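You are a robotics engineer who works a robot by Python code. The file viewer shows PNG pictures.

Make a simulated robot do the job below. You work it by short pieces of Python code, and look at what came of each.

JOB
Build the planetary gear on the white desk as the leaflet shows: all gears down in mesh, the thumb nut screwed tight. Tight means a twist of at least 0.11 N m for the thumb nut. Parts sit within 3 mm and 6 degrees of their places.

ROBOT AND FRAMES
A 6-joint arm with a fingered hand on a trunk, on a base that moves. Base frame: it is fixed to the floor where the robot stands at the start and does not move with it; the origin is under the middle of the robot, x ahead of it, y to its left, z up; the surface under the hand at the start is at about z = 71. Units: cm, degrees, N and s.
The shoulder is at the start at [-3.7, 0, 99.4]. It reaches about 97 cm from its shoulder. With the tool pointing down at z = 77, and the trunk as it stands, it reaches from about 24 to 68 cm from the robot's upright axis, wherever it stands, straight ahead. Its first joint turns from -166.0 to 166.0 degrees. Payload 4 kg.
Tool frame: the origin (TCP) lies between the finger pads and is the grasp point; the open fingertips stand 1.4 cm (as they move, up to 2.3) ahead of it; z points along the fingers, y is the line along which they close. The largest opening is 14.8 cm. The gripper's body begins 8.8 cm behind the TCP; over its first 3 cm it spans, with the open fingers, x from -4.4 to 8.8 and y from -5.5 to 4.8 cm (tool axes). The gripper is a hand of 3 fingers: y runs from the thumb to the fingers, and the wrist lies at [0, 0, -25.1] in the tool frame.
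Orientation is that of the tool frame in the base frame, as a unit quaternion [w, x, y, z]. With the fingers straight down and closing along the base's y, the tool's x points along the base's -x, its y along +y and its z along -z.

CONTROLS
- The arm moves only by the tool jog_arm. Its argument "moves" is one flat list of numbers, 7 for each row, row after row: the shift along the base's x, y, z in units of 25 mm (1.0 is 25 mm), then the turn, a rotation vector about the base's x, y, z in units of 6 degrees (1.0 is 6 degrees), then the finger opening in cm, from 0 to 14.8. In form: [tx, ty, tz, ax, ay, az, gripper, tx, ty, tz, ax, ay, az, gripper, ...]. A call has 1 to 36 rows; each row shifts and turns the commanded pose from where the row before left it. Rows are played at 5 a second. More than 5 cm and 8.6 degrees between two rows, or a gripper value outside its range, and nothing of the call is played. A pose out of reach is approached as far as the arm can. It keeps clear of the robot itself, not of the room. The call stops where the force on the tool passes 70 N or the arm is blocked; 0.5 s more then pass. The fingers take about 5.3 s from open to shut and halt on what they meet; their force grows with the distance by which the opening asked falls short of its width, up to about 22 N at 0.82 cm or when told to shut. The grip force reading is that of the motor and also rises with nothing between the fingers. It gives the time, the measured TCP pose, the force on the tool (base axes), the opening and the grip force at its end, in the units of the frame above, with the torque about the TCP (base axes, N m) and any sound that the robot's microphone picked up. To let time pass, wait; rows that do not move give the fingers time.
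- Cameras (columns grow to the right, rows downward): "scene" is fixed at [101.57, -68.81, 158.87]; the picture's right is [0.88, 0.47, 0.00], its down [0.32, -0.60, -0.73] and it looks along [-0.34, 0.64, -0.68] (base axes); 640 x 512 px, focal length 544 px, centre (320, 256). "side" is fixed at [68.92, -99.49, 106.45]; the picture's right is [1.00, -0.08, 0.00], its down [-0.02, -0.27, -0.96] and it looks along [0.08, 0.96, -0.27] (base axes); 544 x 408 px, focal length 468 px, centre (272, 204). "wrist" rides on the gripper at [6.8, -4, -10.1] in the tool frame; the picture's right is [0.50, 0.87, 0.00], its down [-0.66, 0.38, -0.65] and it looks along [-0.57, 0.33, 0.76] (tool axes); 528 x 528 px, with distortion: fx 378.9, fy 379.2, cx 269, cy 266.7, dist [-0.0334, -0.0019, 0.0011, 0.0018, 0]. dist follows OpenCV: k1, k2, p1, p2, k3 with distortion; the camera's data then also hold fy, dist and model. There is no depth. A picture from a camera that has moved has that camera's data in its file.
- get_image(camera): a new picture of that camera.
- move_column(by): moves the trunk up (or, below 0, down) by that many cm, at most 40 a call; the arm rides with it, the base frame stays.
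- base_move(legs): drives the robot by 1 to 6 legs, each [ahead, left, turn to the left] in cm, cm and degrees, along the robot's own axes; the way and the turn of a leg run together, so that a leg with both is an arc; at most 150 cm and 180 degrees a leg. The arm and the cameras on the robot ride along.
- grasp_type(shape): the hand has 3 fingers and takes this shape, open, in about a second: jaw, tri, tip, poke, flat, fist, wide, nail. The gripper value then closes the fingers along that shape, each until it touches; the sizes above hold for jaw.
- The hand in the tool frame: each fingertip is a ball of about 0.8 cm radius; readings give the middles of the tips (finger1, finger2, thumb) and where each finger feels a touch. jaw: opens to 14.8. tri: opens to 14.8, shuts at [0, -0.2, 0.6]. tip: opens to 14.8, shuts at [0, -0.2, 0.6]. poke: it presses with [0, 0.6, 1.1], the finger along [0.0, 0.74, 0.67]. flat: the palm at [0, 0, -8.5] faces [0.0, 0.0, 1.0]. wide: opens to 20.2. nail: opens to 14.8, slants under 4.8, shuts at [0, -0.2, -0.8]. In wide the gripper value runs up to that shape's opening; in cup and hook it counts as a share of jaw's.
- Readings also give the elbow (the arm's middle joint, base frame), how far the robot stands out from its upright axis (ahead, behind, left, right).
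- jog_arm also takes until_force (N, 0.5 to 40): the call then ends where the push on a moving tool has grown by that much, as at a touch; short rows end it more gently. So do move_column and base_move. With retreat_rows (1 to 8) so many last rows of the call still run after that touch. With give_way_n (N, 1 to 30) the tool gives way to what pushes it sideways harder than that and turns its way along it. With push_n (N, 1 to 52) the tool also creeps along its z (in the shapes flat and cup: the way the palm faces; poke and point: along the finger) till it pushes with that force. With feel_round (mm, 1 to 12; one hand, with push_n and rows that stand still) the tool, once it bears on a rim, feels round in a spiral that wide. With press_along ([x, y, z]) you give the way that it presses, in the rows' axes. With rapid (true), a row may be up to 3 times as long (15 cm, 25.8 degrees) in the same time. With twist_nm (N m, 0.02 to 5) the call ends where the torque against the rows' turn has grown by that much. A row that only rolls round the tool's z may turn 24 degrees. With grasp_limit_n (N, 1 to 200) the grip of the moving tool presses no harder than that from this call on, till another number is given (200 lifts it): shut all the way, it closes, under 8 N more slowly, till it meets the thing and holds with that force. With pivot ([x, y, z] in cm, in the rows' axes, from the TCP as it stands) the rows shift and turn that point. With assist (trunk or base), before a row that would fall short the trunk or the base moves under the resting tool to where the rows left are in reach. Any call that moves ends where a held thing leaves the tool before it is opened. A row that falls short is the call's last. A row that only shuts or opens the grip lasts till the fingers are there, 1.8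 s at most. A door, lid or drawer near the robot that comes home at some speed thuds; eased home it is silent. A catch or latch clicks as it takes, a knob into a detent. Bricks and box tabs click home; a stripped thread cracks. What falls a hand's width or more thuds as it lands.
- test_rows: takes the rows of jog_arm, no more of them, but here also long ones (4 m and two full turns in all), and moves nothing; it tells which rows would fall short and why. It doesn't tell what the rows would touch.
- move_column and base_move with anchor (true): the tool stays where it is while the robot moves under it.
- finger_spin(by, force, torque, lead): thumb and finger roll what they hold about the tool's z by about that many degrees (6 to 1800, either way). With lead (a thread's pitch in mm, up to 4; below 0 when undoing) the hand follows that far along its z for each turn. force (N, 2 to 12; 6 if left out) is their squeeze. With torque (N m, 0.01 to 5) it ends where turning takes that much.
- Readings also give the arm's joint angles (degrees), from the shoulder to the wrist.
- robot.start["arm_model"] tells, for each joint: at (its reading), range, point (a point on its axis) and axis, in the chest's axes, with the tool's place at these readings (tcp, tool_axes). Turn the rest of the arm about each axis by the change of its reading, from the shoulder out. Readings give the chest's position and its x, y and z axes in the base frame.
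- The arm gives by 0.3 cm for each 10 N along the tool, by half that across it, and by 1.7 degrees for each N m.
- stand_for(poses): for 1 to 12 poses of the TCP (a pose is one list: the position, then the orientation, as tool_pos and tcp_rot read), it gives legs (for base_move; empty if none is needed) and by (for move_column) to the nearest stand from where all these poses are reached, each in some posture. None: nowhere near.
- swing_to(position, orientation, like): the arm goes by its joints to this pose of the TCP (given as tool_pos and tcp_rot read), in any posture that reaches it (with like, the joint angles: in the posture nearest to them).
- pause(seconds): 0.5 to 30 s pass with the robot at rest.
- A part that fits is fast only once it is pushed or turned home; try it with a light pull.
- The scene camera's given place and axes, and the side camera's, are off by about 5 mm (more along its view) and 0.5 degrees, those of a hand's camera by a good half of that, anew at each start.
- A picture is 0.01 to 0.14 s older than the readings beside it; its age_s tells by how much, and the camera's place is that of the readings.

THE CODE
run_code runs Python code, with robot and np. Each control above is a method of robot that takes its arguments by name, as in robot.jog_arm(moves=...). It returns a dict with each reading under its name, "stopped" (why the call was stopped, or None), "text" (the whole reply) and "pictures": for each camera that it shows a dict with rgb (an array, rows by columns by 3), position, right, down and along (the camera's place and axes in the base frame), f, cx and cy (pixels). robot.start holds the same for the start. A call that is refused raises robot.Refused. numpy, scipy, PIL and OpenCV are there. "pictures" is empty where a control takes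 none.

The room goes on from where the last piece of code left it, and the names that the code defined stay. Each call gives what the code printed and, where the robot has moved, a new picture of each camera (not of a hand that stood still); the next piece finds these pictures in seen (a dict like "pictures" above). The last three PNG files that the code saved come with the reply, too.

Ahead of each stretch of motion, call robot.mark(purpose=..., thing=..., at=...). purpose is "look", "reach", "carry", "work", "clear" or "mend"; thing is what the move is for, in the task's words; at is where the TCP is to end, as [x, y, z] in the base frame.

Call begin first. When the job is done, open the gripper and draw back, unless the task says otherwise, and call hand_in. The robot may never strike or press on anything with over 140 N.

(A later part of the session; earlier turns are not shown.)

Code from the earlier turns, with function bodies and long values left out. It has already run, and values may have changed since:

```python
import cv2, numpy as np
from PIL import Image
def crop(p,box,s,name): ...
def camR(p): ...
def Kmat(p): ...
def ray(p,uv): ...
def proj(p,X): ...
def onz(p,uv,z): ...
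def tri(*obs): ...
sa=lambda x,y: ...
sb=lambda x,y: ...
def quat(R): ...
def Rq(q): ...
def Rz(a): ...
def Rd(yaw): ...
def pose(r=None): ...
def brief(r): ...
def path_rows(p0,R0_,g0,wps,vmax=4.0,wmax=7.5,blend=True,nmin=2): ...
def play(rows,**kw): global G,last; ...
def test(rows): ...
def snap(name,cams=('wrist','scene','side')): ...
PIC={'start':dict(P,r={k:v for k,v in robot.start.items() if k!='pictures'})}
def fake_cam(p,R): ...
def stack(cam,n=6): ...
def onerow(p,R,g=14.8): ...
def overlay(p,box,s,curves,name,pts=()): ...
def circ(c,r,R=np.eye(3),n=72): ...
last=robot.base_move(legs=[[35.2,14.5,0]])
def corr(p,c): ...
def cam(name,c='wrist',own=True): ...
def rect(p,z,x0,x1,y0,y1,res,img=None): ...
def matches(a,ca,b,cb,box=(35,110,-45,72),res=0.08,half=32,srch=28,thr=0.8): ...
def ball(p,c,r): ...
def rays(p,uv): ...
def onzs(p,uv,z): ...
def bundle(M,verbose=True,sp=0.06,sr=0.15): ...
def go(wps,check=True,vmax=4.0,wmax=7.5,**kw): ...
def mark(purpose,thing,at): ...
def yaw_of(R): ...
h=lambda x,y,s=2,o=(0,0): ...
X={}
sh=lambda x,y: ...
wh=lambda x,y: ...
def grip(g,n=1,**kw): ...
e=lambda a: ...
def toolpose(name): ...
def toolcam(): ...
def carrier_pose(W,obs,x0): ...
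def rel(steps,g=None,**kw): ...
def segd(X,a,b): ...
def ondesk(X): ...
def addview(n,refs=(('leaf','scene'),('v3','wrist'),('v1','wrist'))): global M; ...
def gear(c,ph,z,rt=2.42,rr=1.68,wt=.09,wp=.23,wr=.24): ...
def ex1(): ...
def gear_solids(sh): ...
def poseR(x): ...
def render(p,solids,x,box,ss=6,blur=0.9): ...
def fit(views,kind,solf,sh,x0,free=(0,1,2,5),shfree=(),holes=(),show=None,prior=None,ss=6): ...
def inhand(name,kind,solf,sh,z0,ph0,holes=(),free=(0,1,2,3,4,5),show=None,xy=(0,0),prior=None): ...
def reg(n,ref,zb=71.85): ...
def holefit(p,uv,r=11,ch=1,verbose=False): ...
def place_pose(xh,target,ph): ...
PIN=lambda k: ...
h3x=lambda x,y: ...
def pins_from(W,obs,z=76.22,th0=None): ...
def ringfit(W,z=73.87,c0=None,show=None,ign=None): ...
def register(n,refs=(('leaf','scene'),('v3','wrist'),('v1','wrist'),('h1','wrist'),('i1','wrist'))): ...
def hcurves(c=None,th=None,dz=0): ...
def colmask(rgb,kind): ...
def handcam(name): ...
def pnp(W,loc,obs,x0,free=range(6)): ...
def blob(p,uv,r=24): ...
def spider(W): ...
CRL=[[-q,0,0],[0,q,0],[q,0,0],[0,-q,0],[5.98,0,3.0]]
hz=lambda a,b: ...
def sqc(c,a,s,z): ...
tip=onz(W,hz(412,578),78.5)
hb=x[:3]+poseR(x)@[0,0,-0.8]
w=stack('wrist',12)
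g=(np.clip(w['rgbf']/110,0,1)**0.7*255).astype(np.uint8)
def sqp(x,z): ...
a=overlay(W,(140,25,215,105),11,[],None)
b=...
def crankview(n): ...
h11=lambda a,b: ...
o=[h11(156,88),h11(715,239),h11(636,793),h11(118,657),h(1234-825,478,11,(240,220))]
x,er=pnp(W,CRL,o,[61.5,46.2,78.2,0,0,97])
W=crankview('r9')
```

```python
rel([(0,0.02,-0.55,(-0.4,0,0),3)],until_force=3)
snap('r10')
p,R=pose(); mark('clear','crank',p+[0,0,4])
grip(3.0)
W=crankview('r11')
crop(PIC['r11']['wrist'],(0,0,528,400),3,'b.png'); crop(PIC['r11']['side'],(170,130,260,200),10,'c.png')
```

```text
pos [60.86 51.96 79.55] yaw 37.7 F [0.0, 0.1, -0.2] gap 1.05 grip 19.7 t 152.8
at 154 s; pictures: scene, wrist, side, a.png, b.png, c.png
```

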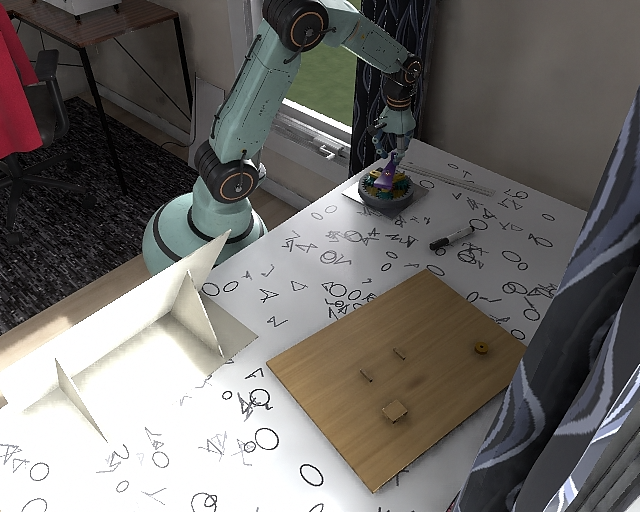

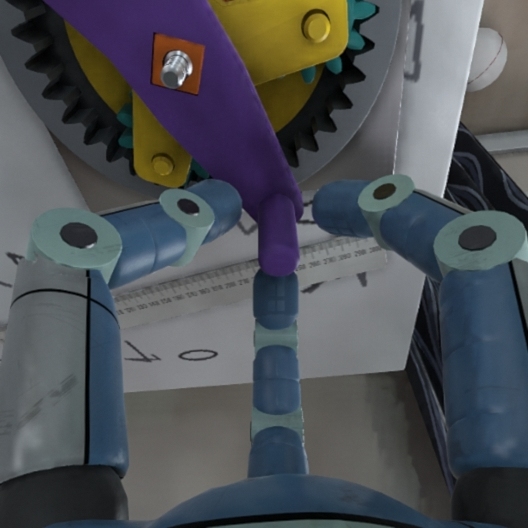

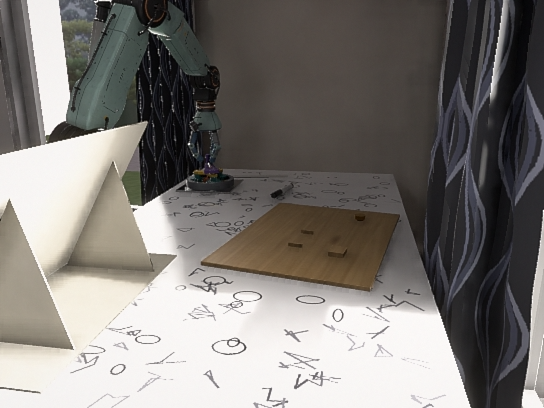

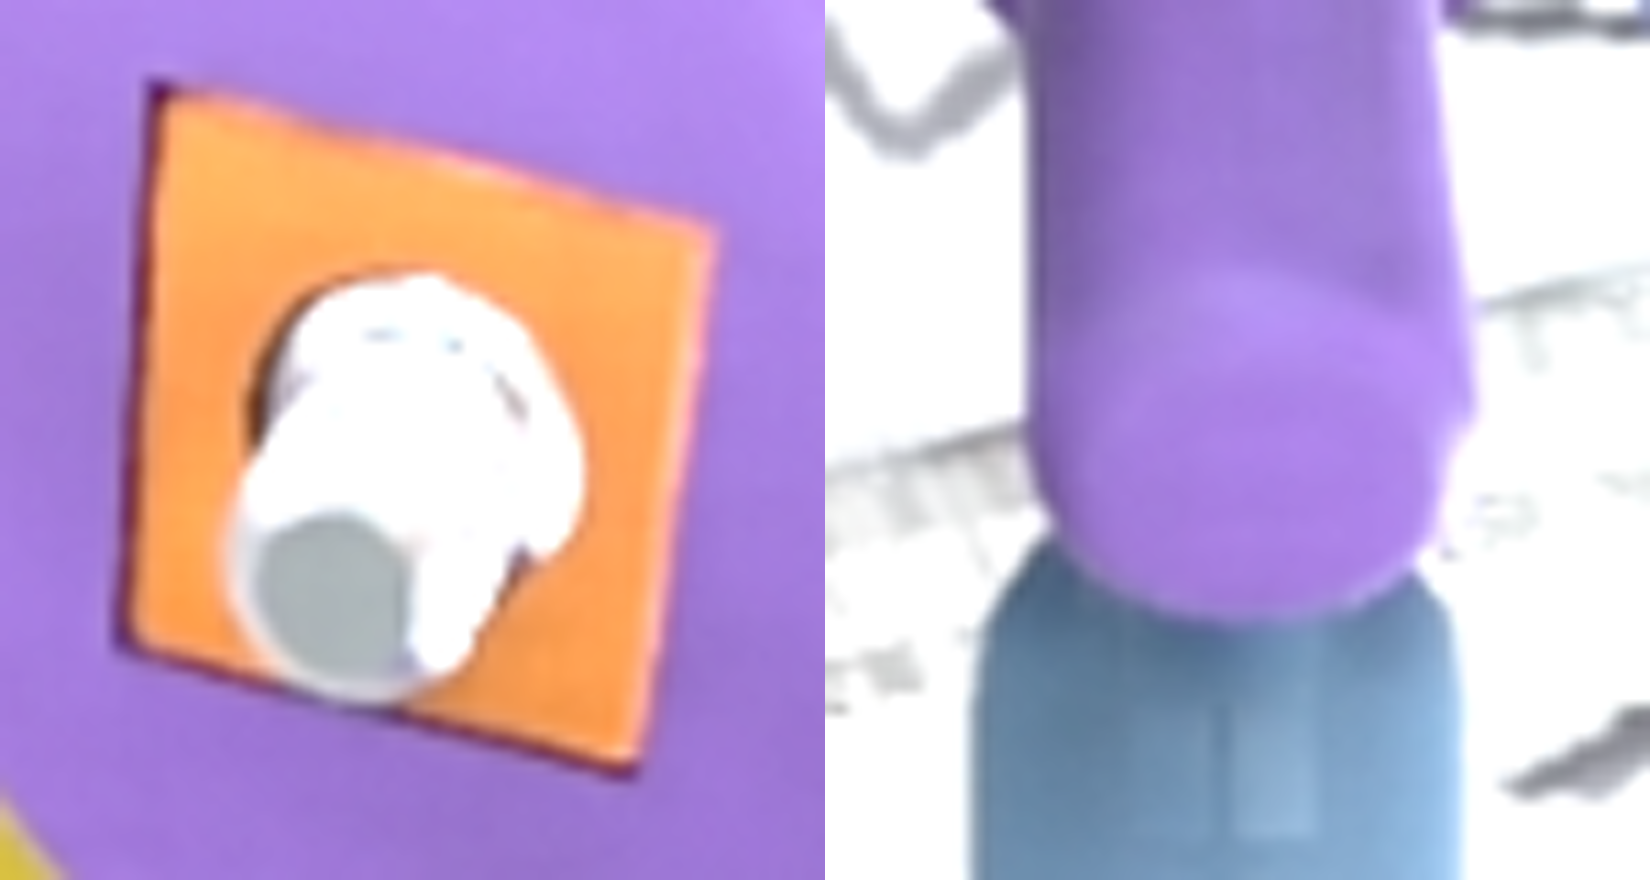

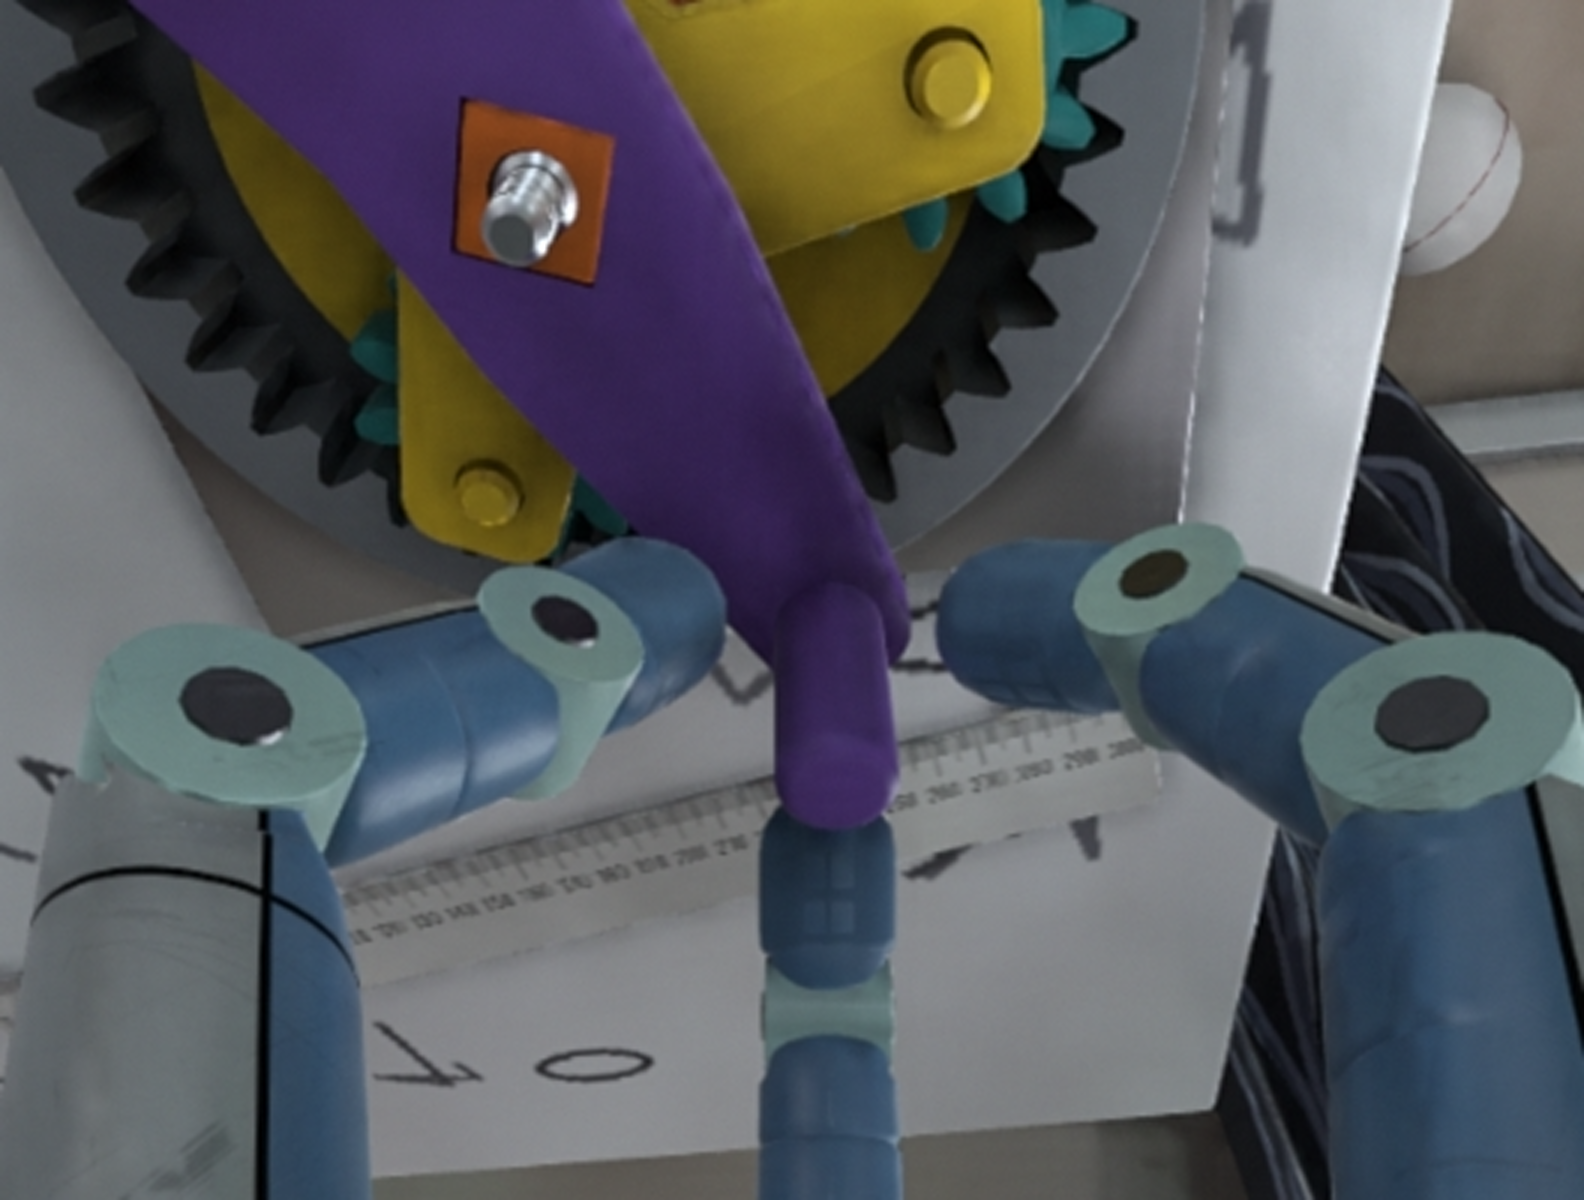

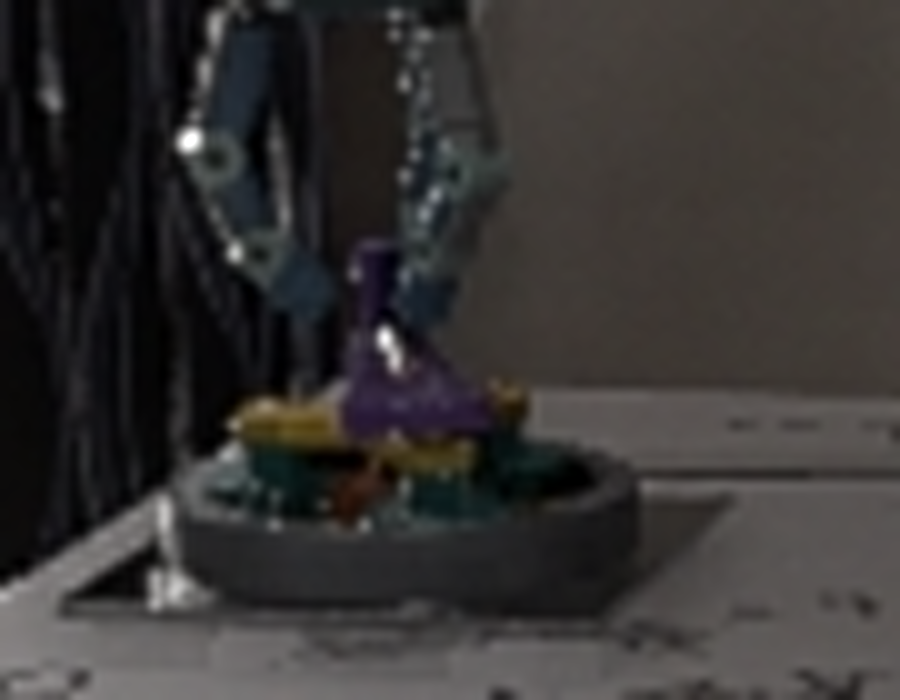

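```python
import inspect
print(list(PIC.keys()))
tiles=[]
for n in PIC:
    if 'wrist' in PIC[n]:
        try: p=cam(n)
        except Exception as ex: continue
        c=(X['nut']-p['position'])@camR(p).T
        uv=proj(p,X['nut'])[0]
        if c[2]>0 and 20<uv[0]<508 and 20<uv[1]<508 and abs(c[0]/c[2])<1 and abs(c[1]/c[2])<1:
            d=np.linalg.norm(c); v=(p['position']-X['nut'])/d
            print(n,uv.round(1),round(d,1),'elev',np.degrees(np.arcsin(v[2])).round(0))
            r=int(379*2.6/c[2])
            im=cv2.getRectSubPix(np.ascontiguousarray(p['rgb']),(2*r,2*r),tuple(float(a) for a in uv))
            im=cv2.resize(im,(300,300),interpolation=cv2.INTER_CUBIC); cv2.putText(im,n,(5,20),0,0.7,(255,0,0),2)
            tiles.append(im)
while len(tiles)%4: tiles.append(np.zeros((300,300,3),np.uint8))
Image.fromarray(np.vstack([np.hstack(tiles[i:i+4]) for i in range(0,len(tiles),4)])).save('a.png')
S=stack('side',10); uv=proj(cam('leaf','side'),X['nut'])[0]; print(uv)
crop(S,(int(uv[0])-20,int(uv[1])-15,int(uv[0])+20,int(uv[1])+15),20,'b.png')
S=stack('scene',10); uv=proj(cam('leaf','scene'),X['nut'])[0]; print(uv)
crop(S,(int(uv[0])-20,int(uv[1])-15,int(uv[0])+20,int(uv[1])+15),20,'c.png')
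```

```text
['start', 'leaf', 'v1', 'v2', 'v3', 'c1', 'c2', 'c3', 'c4', 'c5', 'c6', 'c7', 'c8', 'c9', 'h1', 'h2', 'h3', 'h4', 'p2a', 'p2b', 'p2c', 'p2d', 'p2e', 'p2f', 'p2g', 'i1', 'i2', 'i3', 'i4', 'i5', 'p1a', 'p1b', 'j1', 'j2', 'j3', 'p3a', 'p3g', 'p3b', 'k1', 'k2', 'k3', 'k4', 's1', 's2', 's3', 's4', 's5', 's6', 's7', 't1', 't2', 't3', 't4', 't5', 't6', 't7', 't8', 'r1', 'r2', 'r3', 'r4', 'r5', 'r6', 'r7', 'r8', 'r9', 'r10', 'r11']
start [123.4 425.5] 78.9 elev 25.0
v1 [111.1 366.6] 80.6 elev 32.0
v2 [ 96.2 412.2] 76.1 elev 25.0
v3 [ 35.9 237.6] 47.5 elev 43.0
c1 [238.6 380.1] 35.9 elev 32.0
c2 [232.3 452.4] 33.0 elev 23.0
c3 [232.5 451.9] 33.0 elev 23.0
c4 [200.  448.8] 32.4 elev 23.0
c5 [200.3 448.8] 32.4 elev 23.0
c6 [109.4 358.6] 30.9 elev 32.0
c7 [ 91.  407.8] 29.3 elev 26.0
c8 [ 91.2 407.7] 29.3 elev 26.0
c9 [106.2 374.1] 30.4 elev 30.0
p2a [ 75.6 299.5] 23.5 elev 38.0
p2b [ 60.  340.3] 22.0 elev 33.0
p2c [ 63.4 339.6] 22.0 elev 33.0
p2d [ 65.9 338. ] 22.0 elev 33.0
p2e [ 68.2 338.8] 22.0 elev 33.0
p2f [ 69.8 338.9] 21.9 elev 33.0
p2g [ 92.3 281.7] 24.2 elev 41.0
p1a [248.9 485.9] 44.5 elev 19.0
p1b [249.8 474.7] 44.9 elev 20.0
p3a [434.7 460.9] 42.9 elev 20.0
p3g [442.6 493.3] 41.9 elev 16.0
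p3b [425.2 450.4] 43.0 elev 21.0
s1 [115.1  55.1] 17.5 elev 68.0
s2 [87.3 82.5] 14.3 elev 63.0
s3 [113.3  50.5] 17.7 elev 68.0
t1 [414.2 425.8] 34.3 elev 24.0
r1 [362.8 203. ] 19.2 elev 56.0
r2 [382.1 252.2] 16.3 elev 49.0
r3 [381.3 254.5] 16.3 elev 48.0
r4 [363.8 228.6] 18.2 elev 53.0
[359.5  214.63]
[481.34 346.32]
at 154 s; pictures: b.png, c.png
```

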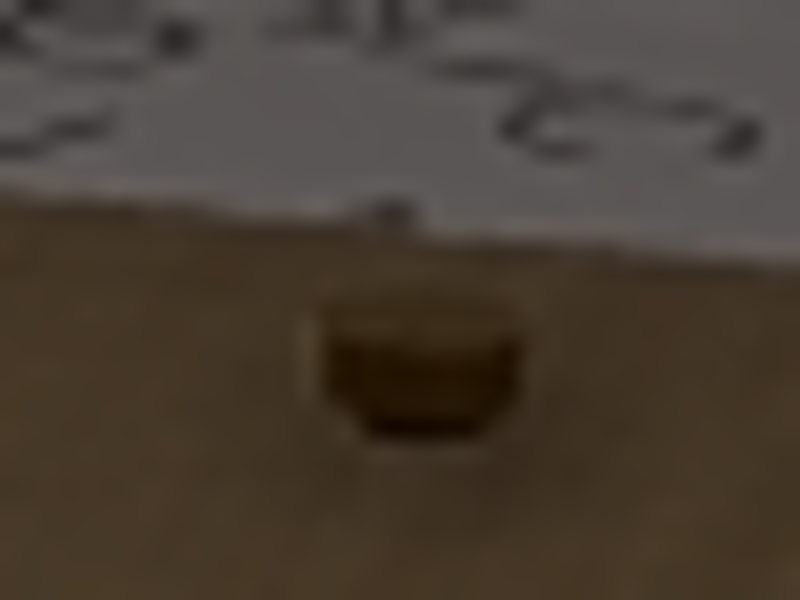

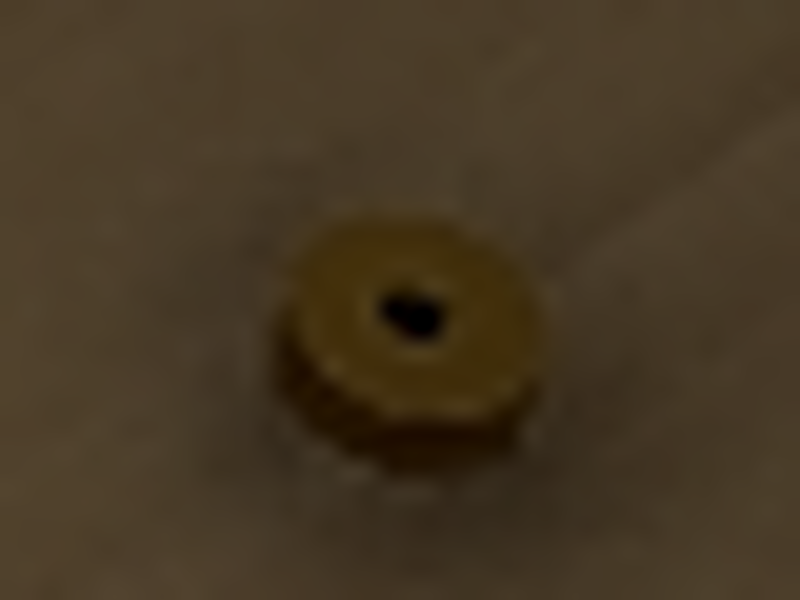

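View /a.png

```text
The path /a.png does not exist. Please provide a valid path.
```

```python
def tile(n,C,rad=2.2,curves=None,S=400,gain=1.0,p=None):
    p=p or cam(n); c=(C-p['position'])@camR(p).T; uv=proj(p,C)[0]; r=int(379*rad/c[2])
    x0=int(np.clip(uv[0]-r,0,528-2*r)); y0=int(np.clip(uv[1]-r,0,528-2*r)); s=S/(2*r)
    q=dict(p,rgb=np.clip(p['rgb']*gain,0,255).astype(np.uint8))
    im=overlay(q,(x0,y0,x0+2*r,y0+2*r),s,curves or [],None)
    im=cv2.resize(im,(S,S)); cv2.putText(im,n,(5,20),0,0.7,(255,0,0),2)
    return im,(x0,y0,s)
T=[tile(n,X['nut']-[0,0,.4]) for n in ['s2','r2','p2b','c7','p3g','s1']]
print([t[1] for t in T])
Image.fromarray(np.vstack([np.hstack([t[0] for t in T[i:i+3]]) for i in (0,3)])).save('a.png')
```

```text
[(22, 10, 2.898550724637681), (327, 194, 3.8461538461538463), (20, 291, 4.651162790697675), (60, 370, 6.25), (417, 464, 8.333333333333334), (61, 0, 3.508771929824561)]
at 154 s; pictures: a.png
```

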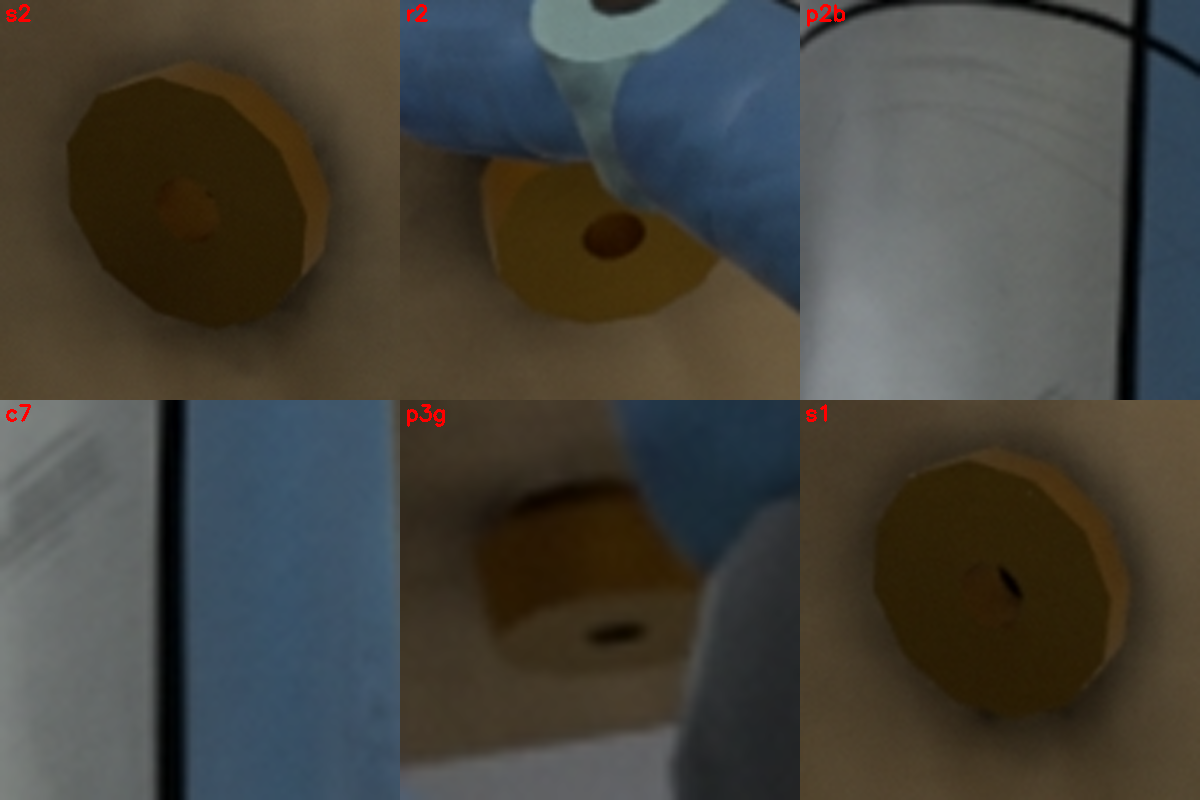

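```python
p=cam('s2'); o=(22,10); s=2.8986
cs=[(96,97),(156,77),(222,97),(276,148),(306,214),(303,277),(269,318),(214,328),(152,310),(100,262),(71,205),(68,146)]
for z in (73.05,73.3,73.5):
    P=np.array([onz(p,h(x,y,s,o),z) for x,y in cs]); c=P.mean(0); print(z,c,np.linalg.norm(P-c,axis=1).round(2),(np.degrees(np.arctan2(*(P-c)[:,1::-1].T))%30).round(0))
obs=[(cam('s2'),h(187,209,s,o)),(cam('r2'),h(213,236,3.846,(327,194))),(cam('p3g'),h(215,234,8.333,(417,464))),(cam('s1'),h(190,195,3.5088,(61,0)))]
try: print(tri(obs))
except Exception as ex: print(ex)
T=[tile(n,X['nut']-[0,0,.4],gain=1.8) for n in ['c2','c4','p1a','p1b','t1','p3a']]
print([t[1] for t in T])
Image.fromarray(np.vstack([np.hstack([t[0] for t in T[i:i+3]]) for i in (0,3)])).save('a.png')
```

```text
73.05 [98.74  4.83 73.05] [1.28 1.29 1.29 1.28 1.3  1.33 1.33 1.29 1.29 1.26 1.26 1.27] [5. 3. 3. 4. 3. 2. 3. 3. 1. 0. 2. 4.]
73.3 [98.61  4.82 73.3 ] [1.26 1.26 1.27 1.26 1.28 1.3  1.3  1.27 1.27 1.24 1.24 1.25] [5. 3. 3. 4. 3. 2. 3. 3. 1. 0. 2. 4.]
73.5 [98.51  4.81 73.5 ] [1.24 1.24 1.25 1.24 1.26 1.28 1.28 1.25 1.25 1.22 1.22 1.23] [5. 3. 3. 4. 3. 2. 3. 3. 1. 0. 2. 4.]
too many values to unpack (expected 2)
[(205, 420, 7.407407407407407), (172, 415, 7.142857142857143), (228, 460, 9.523809523809524), (228, 449, 9.523809523809524), (385, 394, 7.407407407407407), (410, 433, 8.695652173913043)]
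at 154 s; pictures: a.png
```

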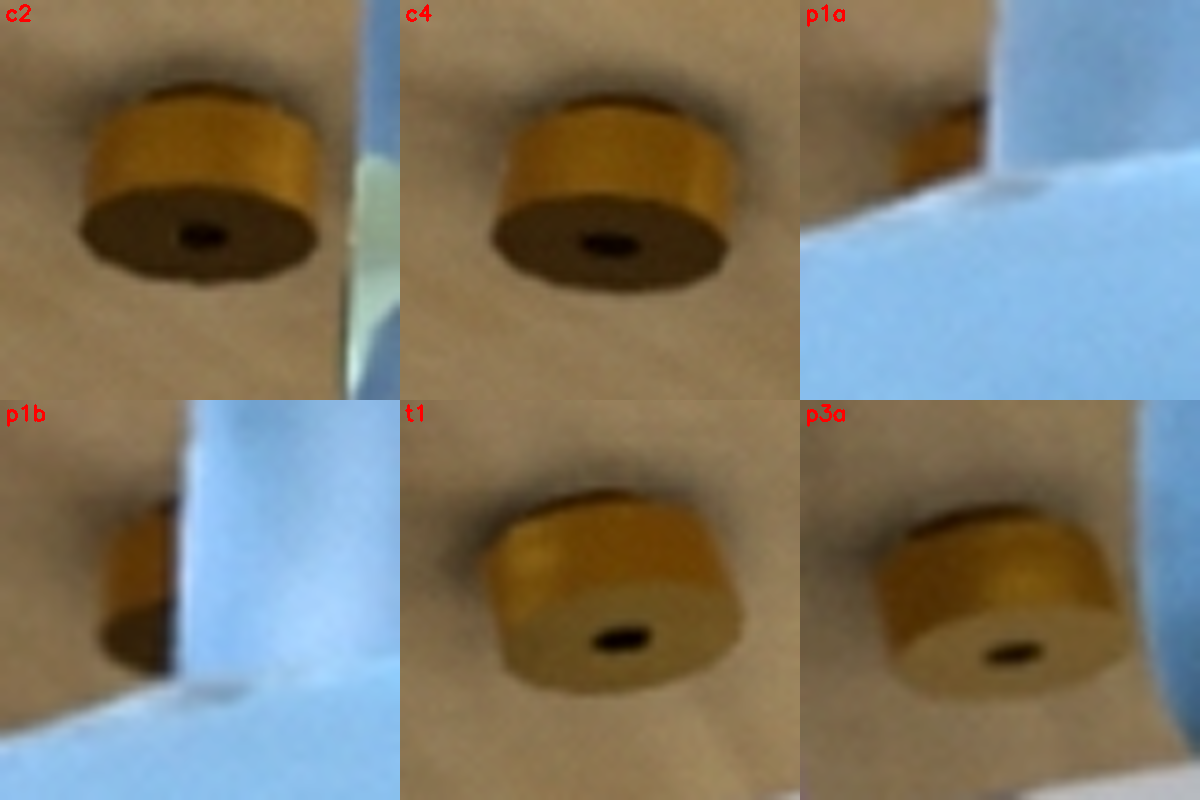

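```python
obs+=[(cam('c2'),h(202,236,7.407,(205,420))),(cam('c4'),h(209,243,7.143,(172,415))),(cam('t1'),h(221,239,7.407,(385,394))),(cam('p3a'),h(213,254,8.696,(410,433)))]
Xn,res=tri(*obs); print(Xn,res)
print(tri(obs[0],obs[1],obs[3]))
def nutc(top,ph=2.7,R=np.eye(3),Rr=1.26,H=1.0,Hc=0.4,rc=0.8):
    top=np.array(top,float); Q=R@Rz(ph); dz=R@np.array([0,0,1.])
    return [circ(top,Rr,Q,12),(circ(top-dz*H,Rr,Q,12),(0,255,0)),circ(top,0.31,Q),(circ(top-dz*(H+Hc),rc,Q),(0,200,255))]
T=[tile(n,Xn-[0,0,.4],gain=1.8,curves=nutc(Xn)) for n in ['c2','c4','s2','r2','t1','p3a']]
Image.fromarray(np.vstack([np.hstack([t[0] for t in T[i:i+3]]) for i in (0,3)])).save('a.png')
```

```text
[98.75  4.88 73.02] [array([1.1, 1.7]), array([-0.4, -2.4]), array([-0.1,  1.4]), array([0.2, 0.8]), array([0.5, 0.8]), array([-0.7, -0. ]), array([-0.6, -0.2]), array([ 0.3, -1.1])]
(array([98.7 ,  4.83, 73.19]), [array([-0.5,  1.1]), array([ 0.7, -1.2]), array([-0.8, -0.1])])
at 154 s; pictures: a.png
```

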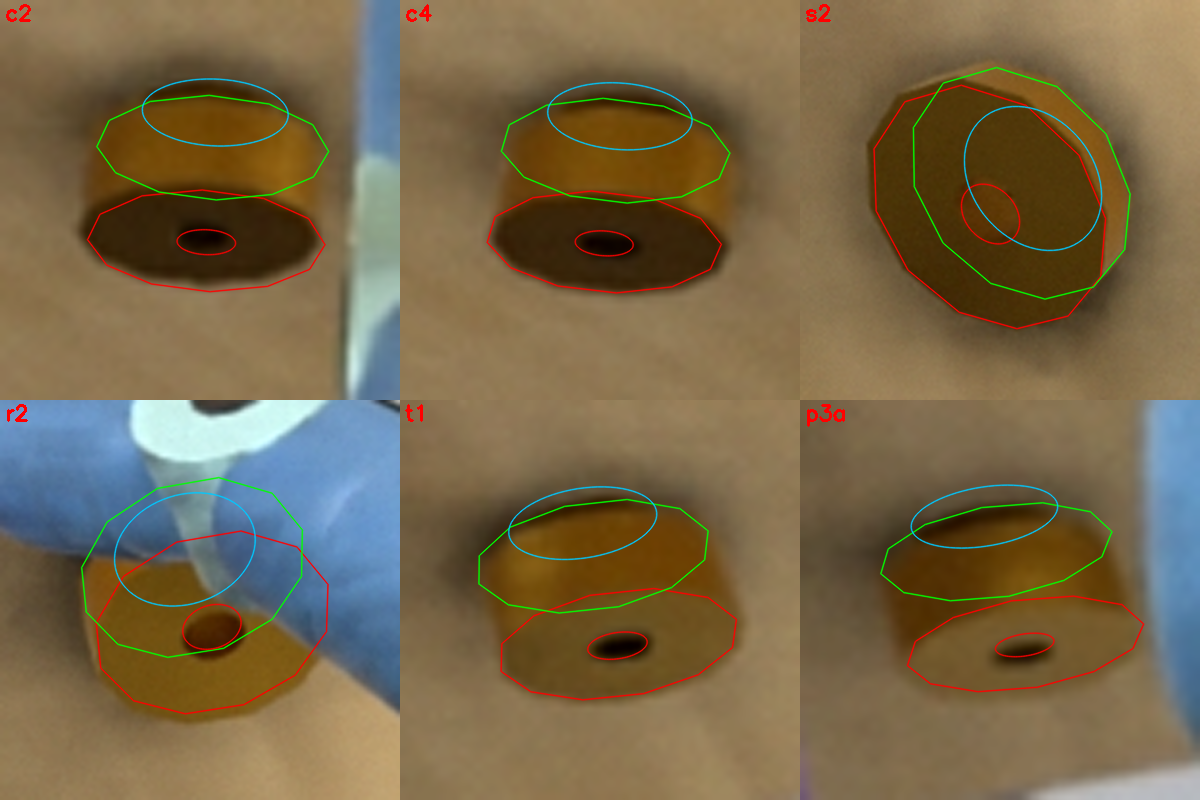

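```python
snap('n0')
W=cam('n0'); crop(dict(rgb=np.clip(W['rgb']*1.4,0,255).astype(np.uint8)),(0,0,528,528),2,'a.png')
p0,R_=pose()
out=[]
for c in ('side','scene'):
    S=stack(c,10); C=dict(cam('leaf',c),rgb=np.clip(S['rgbf']*1.8,0,255).astype(np.uint8)); uv=proj(C,p0+[0,0,3])[0].astype(int)
    out.append(overlay(C,(uv[0]-40,uv[1]-40,uv[0]+40,uv[1]+40),8,[circ(p0+[0,0,1.4],5.4)],None))
Image.fromarray(np.hstack(out)).save('b.png')
tip=np.array([61.49,46.10,78.0]); T=[]
for n in ['h2','h3','h4','i2','i5','j3','k4','s7','t8','r6','r7','n0']:
    T.append(tile(n,tip,rad=1.3,S=300,gain=1.5)[0])
Image.fromarray(np.vstack([np.hstack(T[i:i+4]) for i in (0,4,8)])).save('c.png')
```

```text
at 154 s; pictures: a.png, b.png, c.png
```

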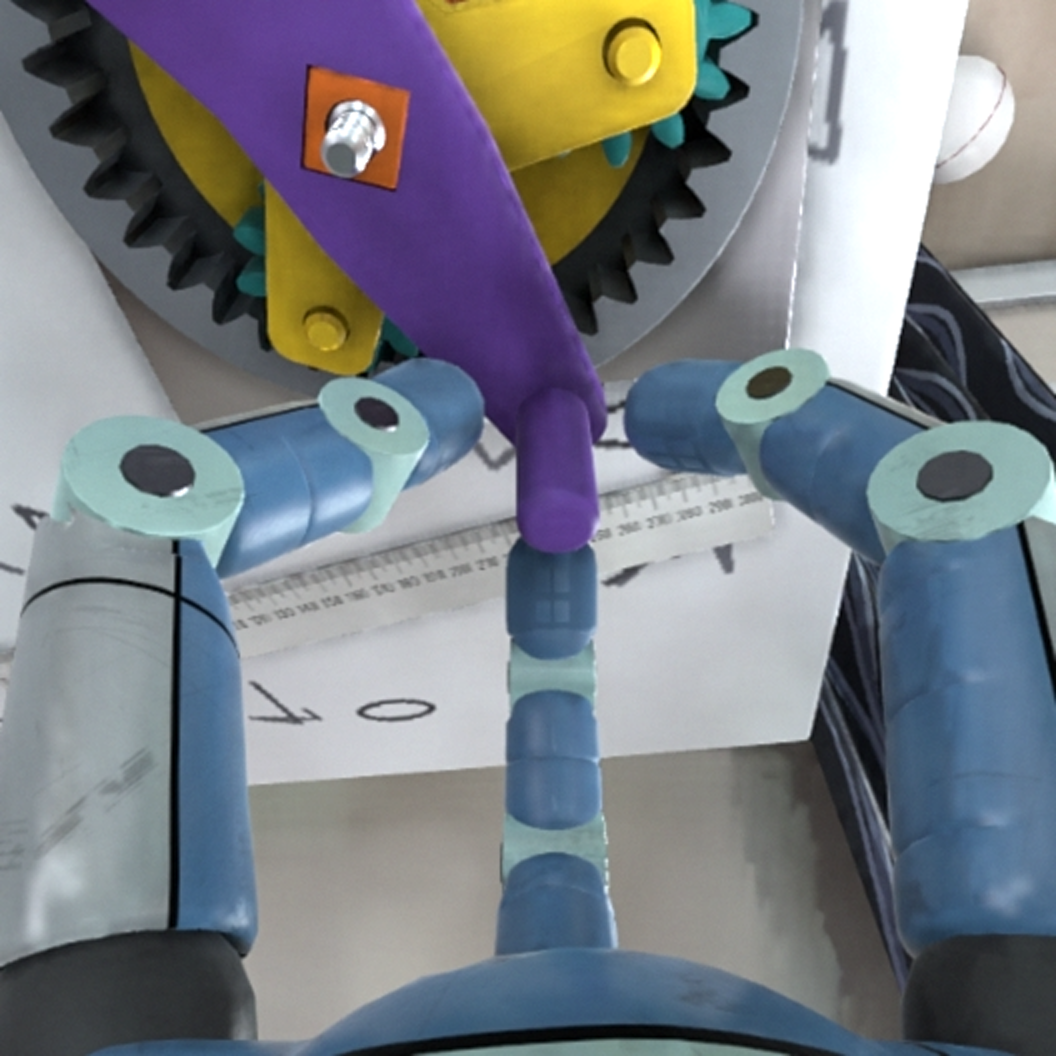

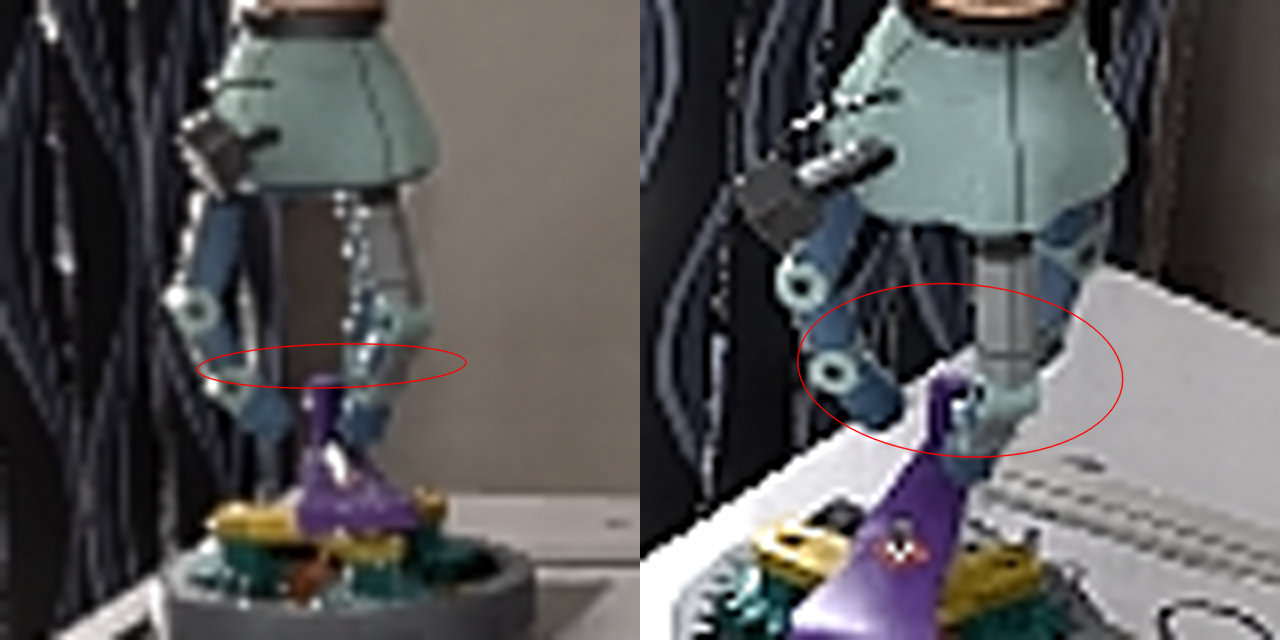

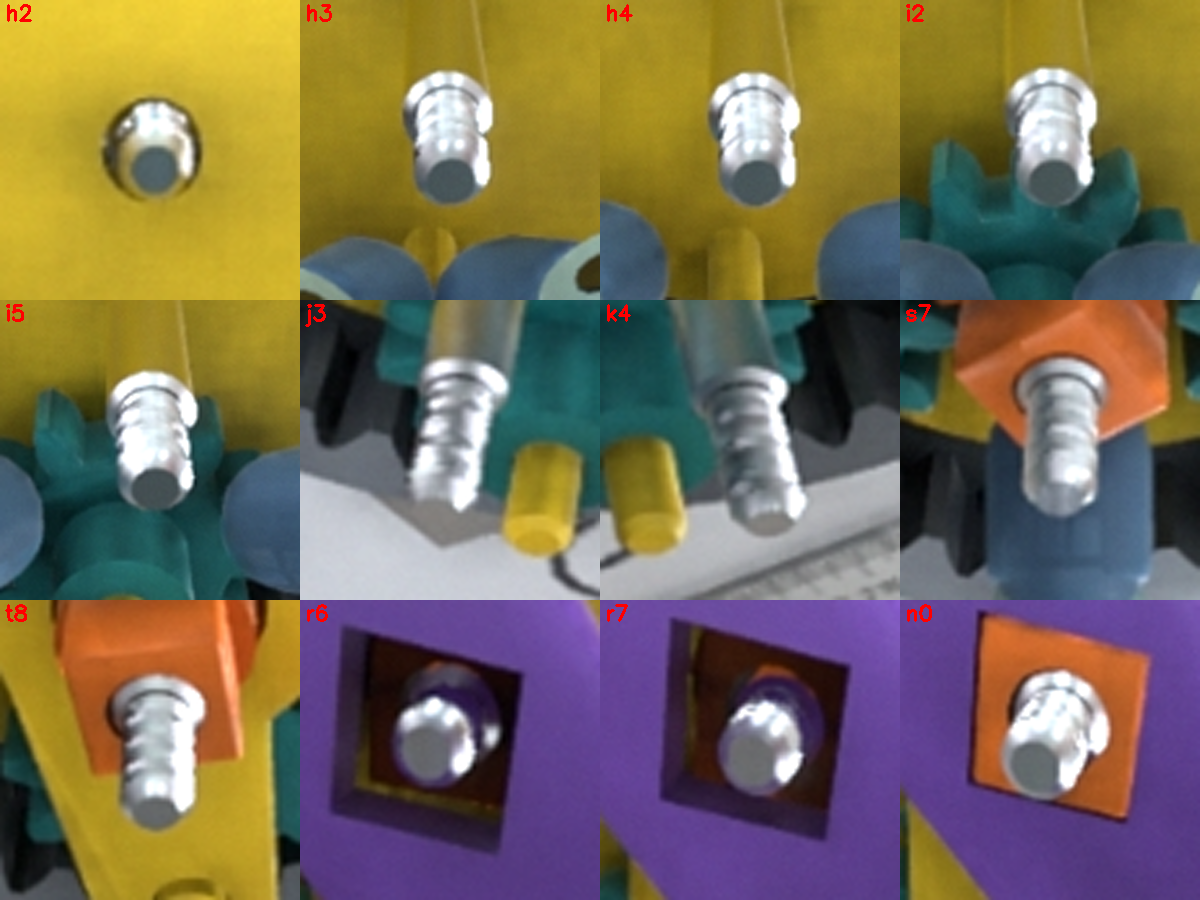

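```python
Hc_=handcam('n0')
def onplane(p,uv,n,d):
    o,v=ray(p,uv); return o+v*(d-o@n)/(v@n)
print(Hc_['position'])
for uvs in ([(376,413),(319,392),(157,470),(62,470)],[(768,382),(829,365),(953,475),(1050,465)]):
    for az in (150,-90):
        n=e(az+90); n=n*np.sign(n@Hc_['position'])
        P=[onplane(Hc_,h(*u),n,0.92) for u in uvs]
        print(az,[(round(q@e(az),2),round(q[2],2)) for q in P])
# thread unrolled along z
T=[]
for n in ['j3','k4','t8','s7','j2','k3','t7','r5']:
    p=cam(n); v=p['position']-tip; v[2]=0; v/=np.linalg.norm(v); u=np.cross([0,0,1.],v)
    zz=np.arange(78.9,76.9,-0.004); ss=np.arange(-.5,.5,0.004)
    Z,S_=np.meshgrid(zz,ss,indexing='ij')
    P=np.array([61.49,46.10,0])+S_[...,None]*u+Z[...,None]*np.array([0,0,1.])
    uv=proj(p,P.reshape(-1,3)).reshape(*Z.shape,2).astype(np.float32)
    im=cv2.remap(p['rgb'],uv[...,0],uv[...,1],cv2.INTER_CUBIC)
    for k in range(0,500,25): cv2.line(im,(0,k),(10,k),(255,0,0))
    T.append(im)
Image.fromarray(np.vstack([np.hstack(T[:4]),np.hstack(T[4:])])).save('a.png')
```

```text
[-6.81 -4.28 10.32]
150 [(np.float64(-4.07), np.float64(-4.61)), (np.float64(-6.68), np.float64(-7.8)), (np.float64(-13.77), np.float64(-9.06)), (np.float64(-23.29), np.float64(-15.62))]
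-90 [(np.float64(3.42), np.float64(1.41)), (np.float64(4.21), np.float64(1.53)), (np.float64(5.38), np.float64(4.07)), (np.float64(6.09), np.float64(4.56))]
150 [(np.float64(3.91), np.float64(0.98)), (np.float64(4.71), np.float64(1.22)), (np.float64(5.19), np.float64(4.01)), (np.float64(5.98), np.float64(4.37))]
-90 [(np.float64(-6.54), np.float64(-8.26)), (np.float64(-10.85), np.float64(-13.28)), (np.float64(-15.05), np.float64(-9.74)), (np.float64(-28.14), np.float64(-19.51))]
at 154 s; pictures: a.png
```

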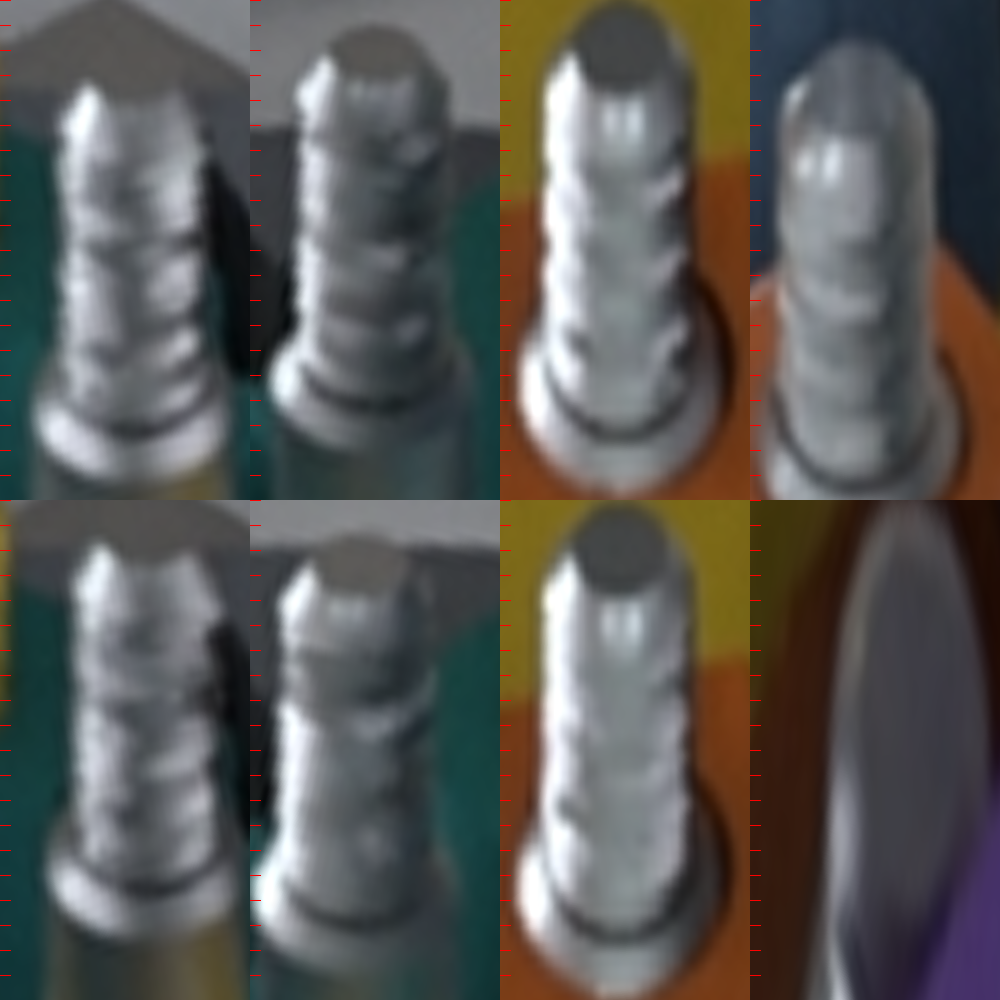

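```python
p0,R_=pose()
up=np.array([61.2,51.4,84.0])
mark('clear','crank',up)
go([(p0+[0,-0.05,2.4],R_,3.3),(up,Rd(38),4.2)],vmax=2.5)
NUT=np.array([98.72,4.85,73.13])
mark('reach','thumb nut',[NUT[0],NUT[1],73.6])
last=robot.grasp_type(shape='tip'); G=min(14.8,last['finger_gap']); print(last['text'])
```

```text
4 rows; pos [61.19 51.52 84.  ] err [-0.01  0.12  0.  ] rot err [-0.11 -0.04 -0.19] F [-0.1, -0.6, 0.0] gap 3.96 grip 0.0
clock: 156.0
tool_pos: [61.18, 51.53, 83.98]
tcp_rot: [-0.001, -0.324, 0.946, -0.001]
wrist_force: [0.2, -0.4, -0.1]
wrist_torque: [0.02, -0.01, -0.01]
finger_gap: 14.07
grip_force: 0.0
shape: tip
fingertips: [[7.0, 4.02, 0.72], [-6.93, 3.95, 0.74], [0.0, -8.13, 0.57]]
joint angles: [-58.8, 9.0, 0.0, 104.0, -13.5, 60.6, -63.0]
elbow: [46.81, 22.88, 122.73]
trunk travel left (down, up): [-4.3, 27.4]
robot x, y, heading: [35.13, 14.87, -0.1]
stands out: [32.1, 31.3, 45.3, 26.0]
chest position: [30.51, 14.7, 89.46]
chest axes: [[0.9712, 0.0, -0.2384], [0.0, 1.0, 0.0], [0.2384, 0.0, 0.9712]]
at 156 s; pictures: scene, wrist, side
```

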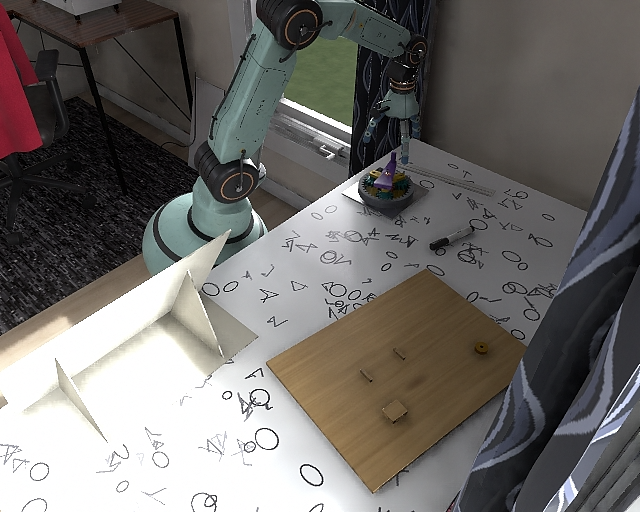

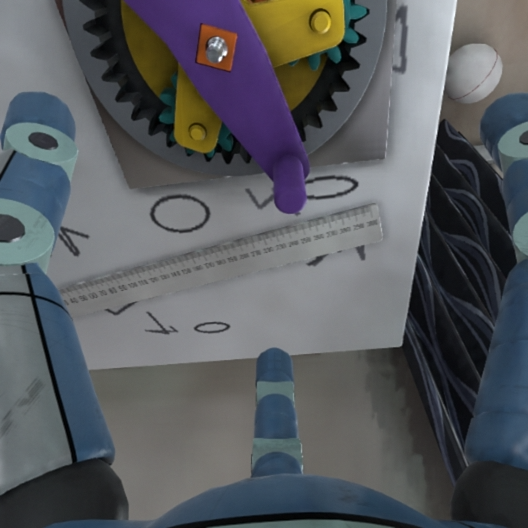

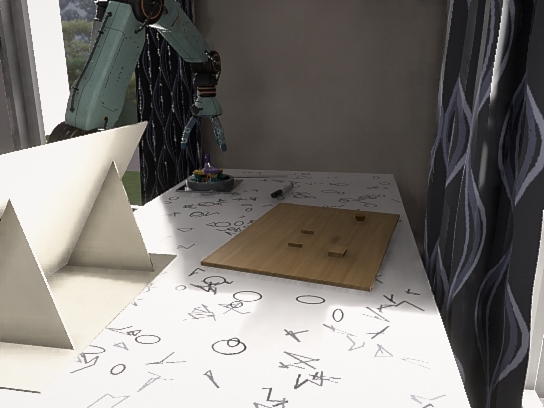

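```python
snap('n1')
r=go([((78,30,84.0),Rd(30),8.5),((96.5,7.5,80.5),Rd(19),4.6),((NUT[0],NUT[1],77.3),Rd(17.7),4.3),((NUT[0],NUT[1],75.6),Rd(17.7),4.3),((NUT[0],NUT[1],74.5),Rd(17.7),4.3)],vmax=3.5)
snap('n2'); print(last['text'])
W=cam('n2'); overlay(dict(W,rgb=np.clip(W['rgb']*1.6,0,255).astype(np.uint8)),(150,100,400,350),4,nutc(NUT,Rr=1.28,Hc=0.3),'a.png');
```

```text
20 rows; pos [98.51  4.73 74.52] err [-0.21 -0.12  0.02] rot err [ 0.04 -0.23  0.13] F [-0.5, 0.0, -0.3] gap 4.2 grip 0.0
clock: 160.6
tool_pos: [98.51, 4.73, 74.52]
tcp_rot: [0.002, -0.155, 0.988, 0.0]
wrist_force: [-0.5, 0.0, -0.3]
wrist_torque: [0.0, 0.01, 0.02]
finger_gap: 4.2
grip_force: 0.0
shape: tip
fingertips: [[2.46, 1.56, 0.58], [-2.6, 1.52, 0.61], [0.02, -2.92, 0.56]]
joint angles: [9.4, 39.6, 0.0, 57.2, 2.3, 69.4, -117.9]
elbow: [65.16, 10.3, 108.21]
joints allow a turn about the tool's z of: [290.0, -50.0]
trunk travel left (down, up): [-4.3, 27.4]
robot x, y, heading: [35.13, 14.87, -0.1]
stands out: [68.6, 31.3, 33.5, 26.0]
chest position: [30.51, 14.7, 89.46]
chest axes: [[0.9712, 0.0, -0.2384], [0.0, 1.0, 0.0], [0.2384, 0.0, 0.9712]]
at 161 s; pictures: scene, wrist, side, a.png
```

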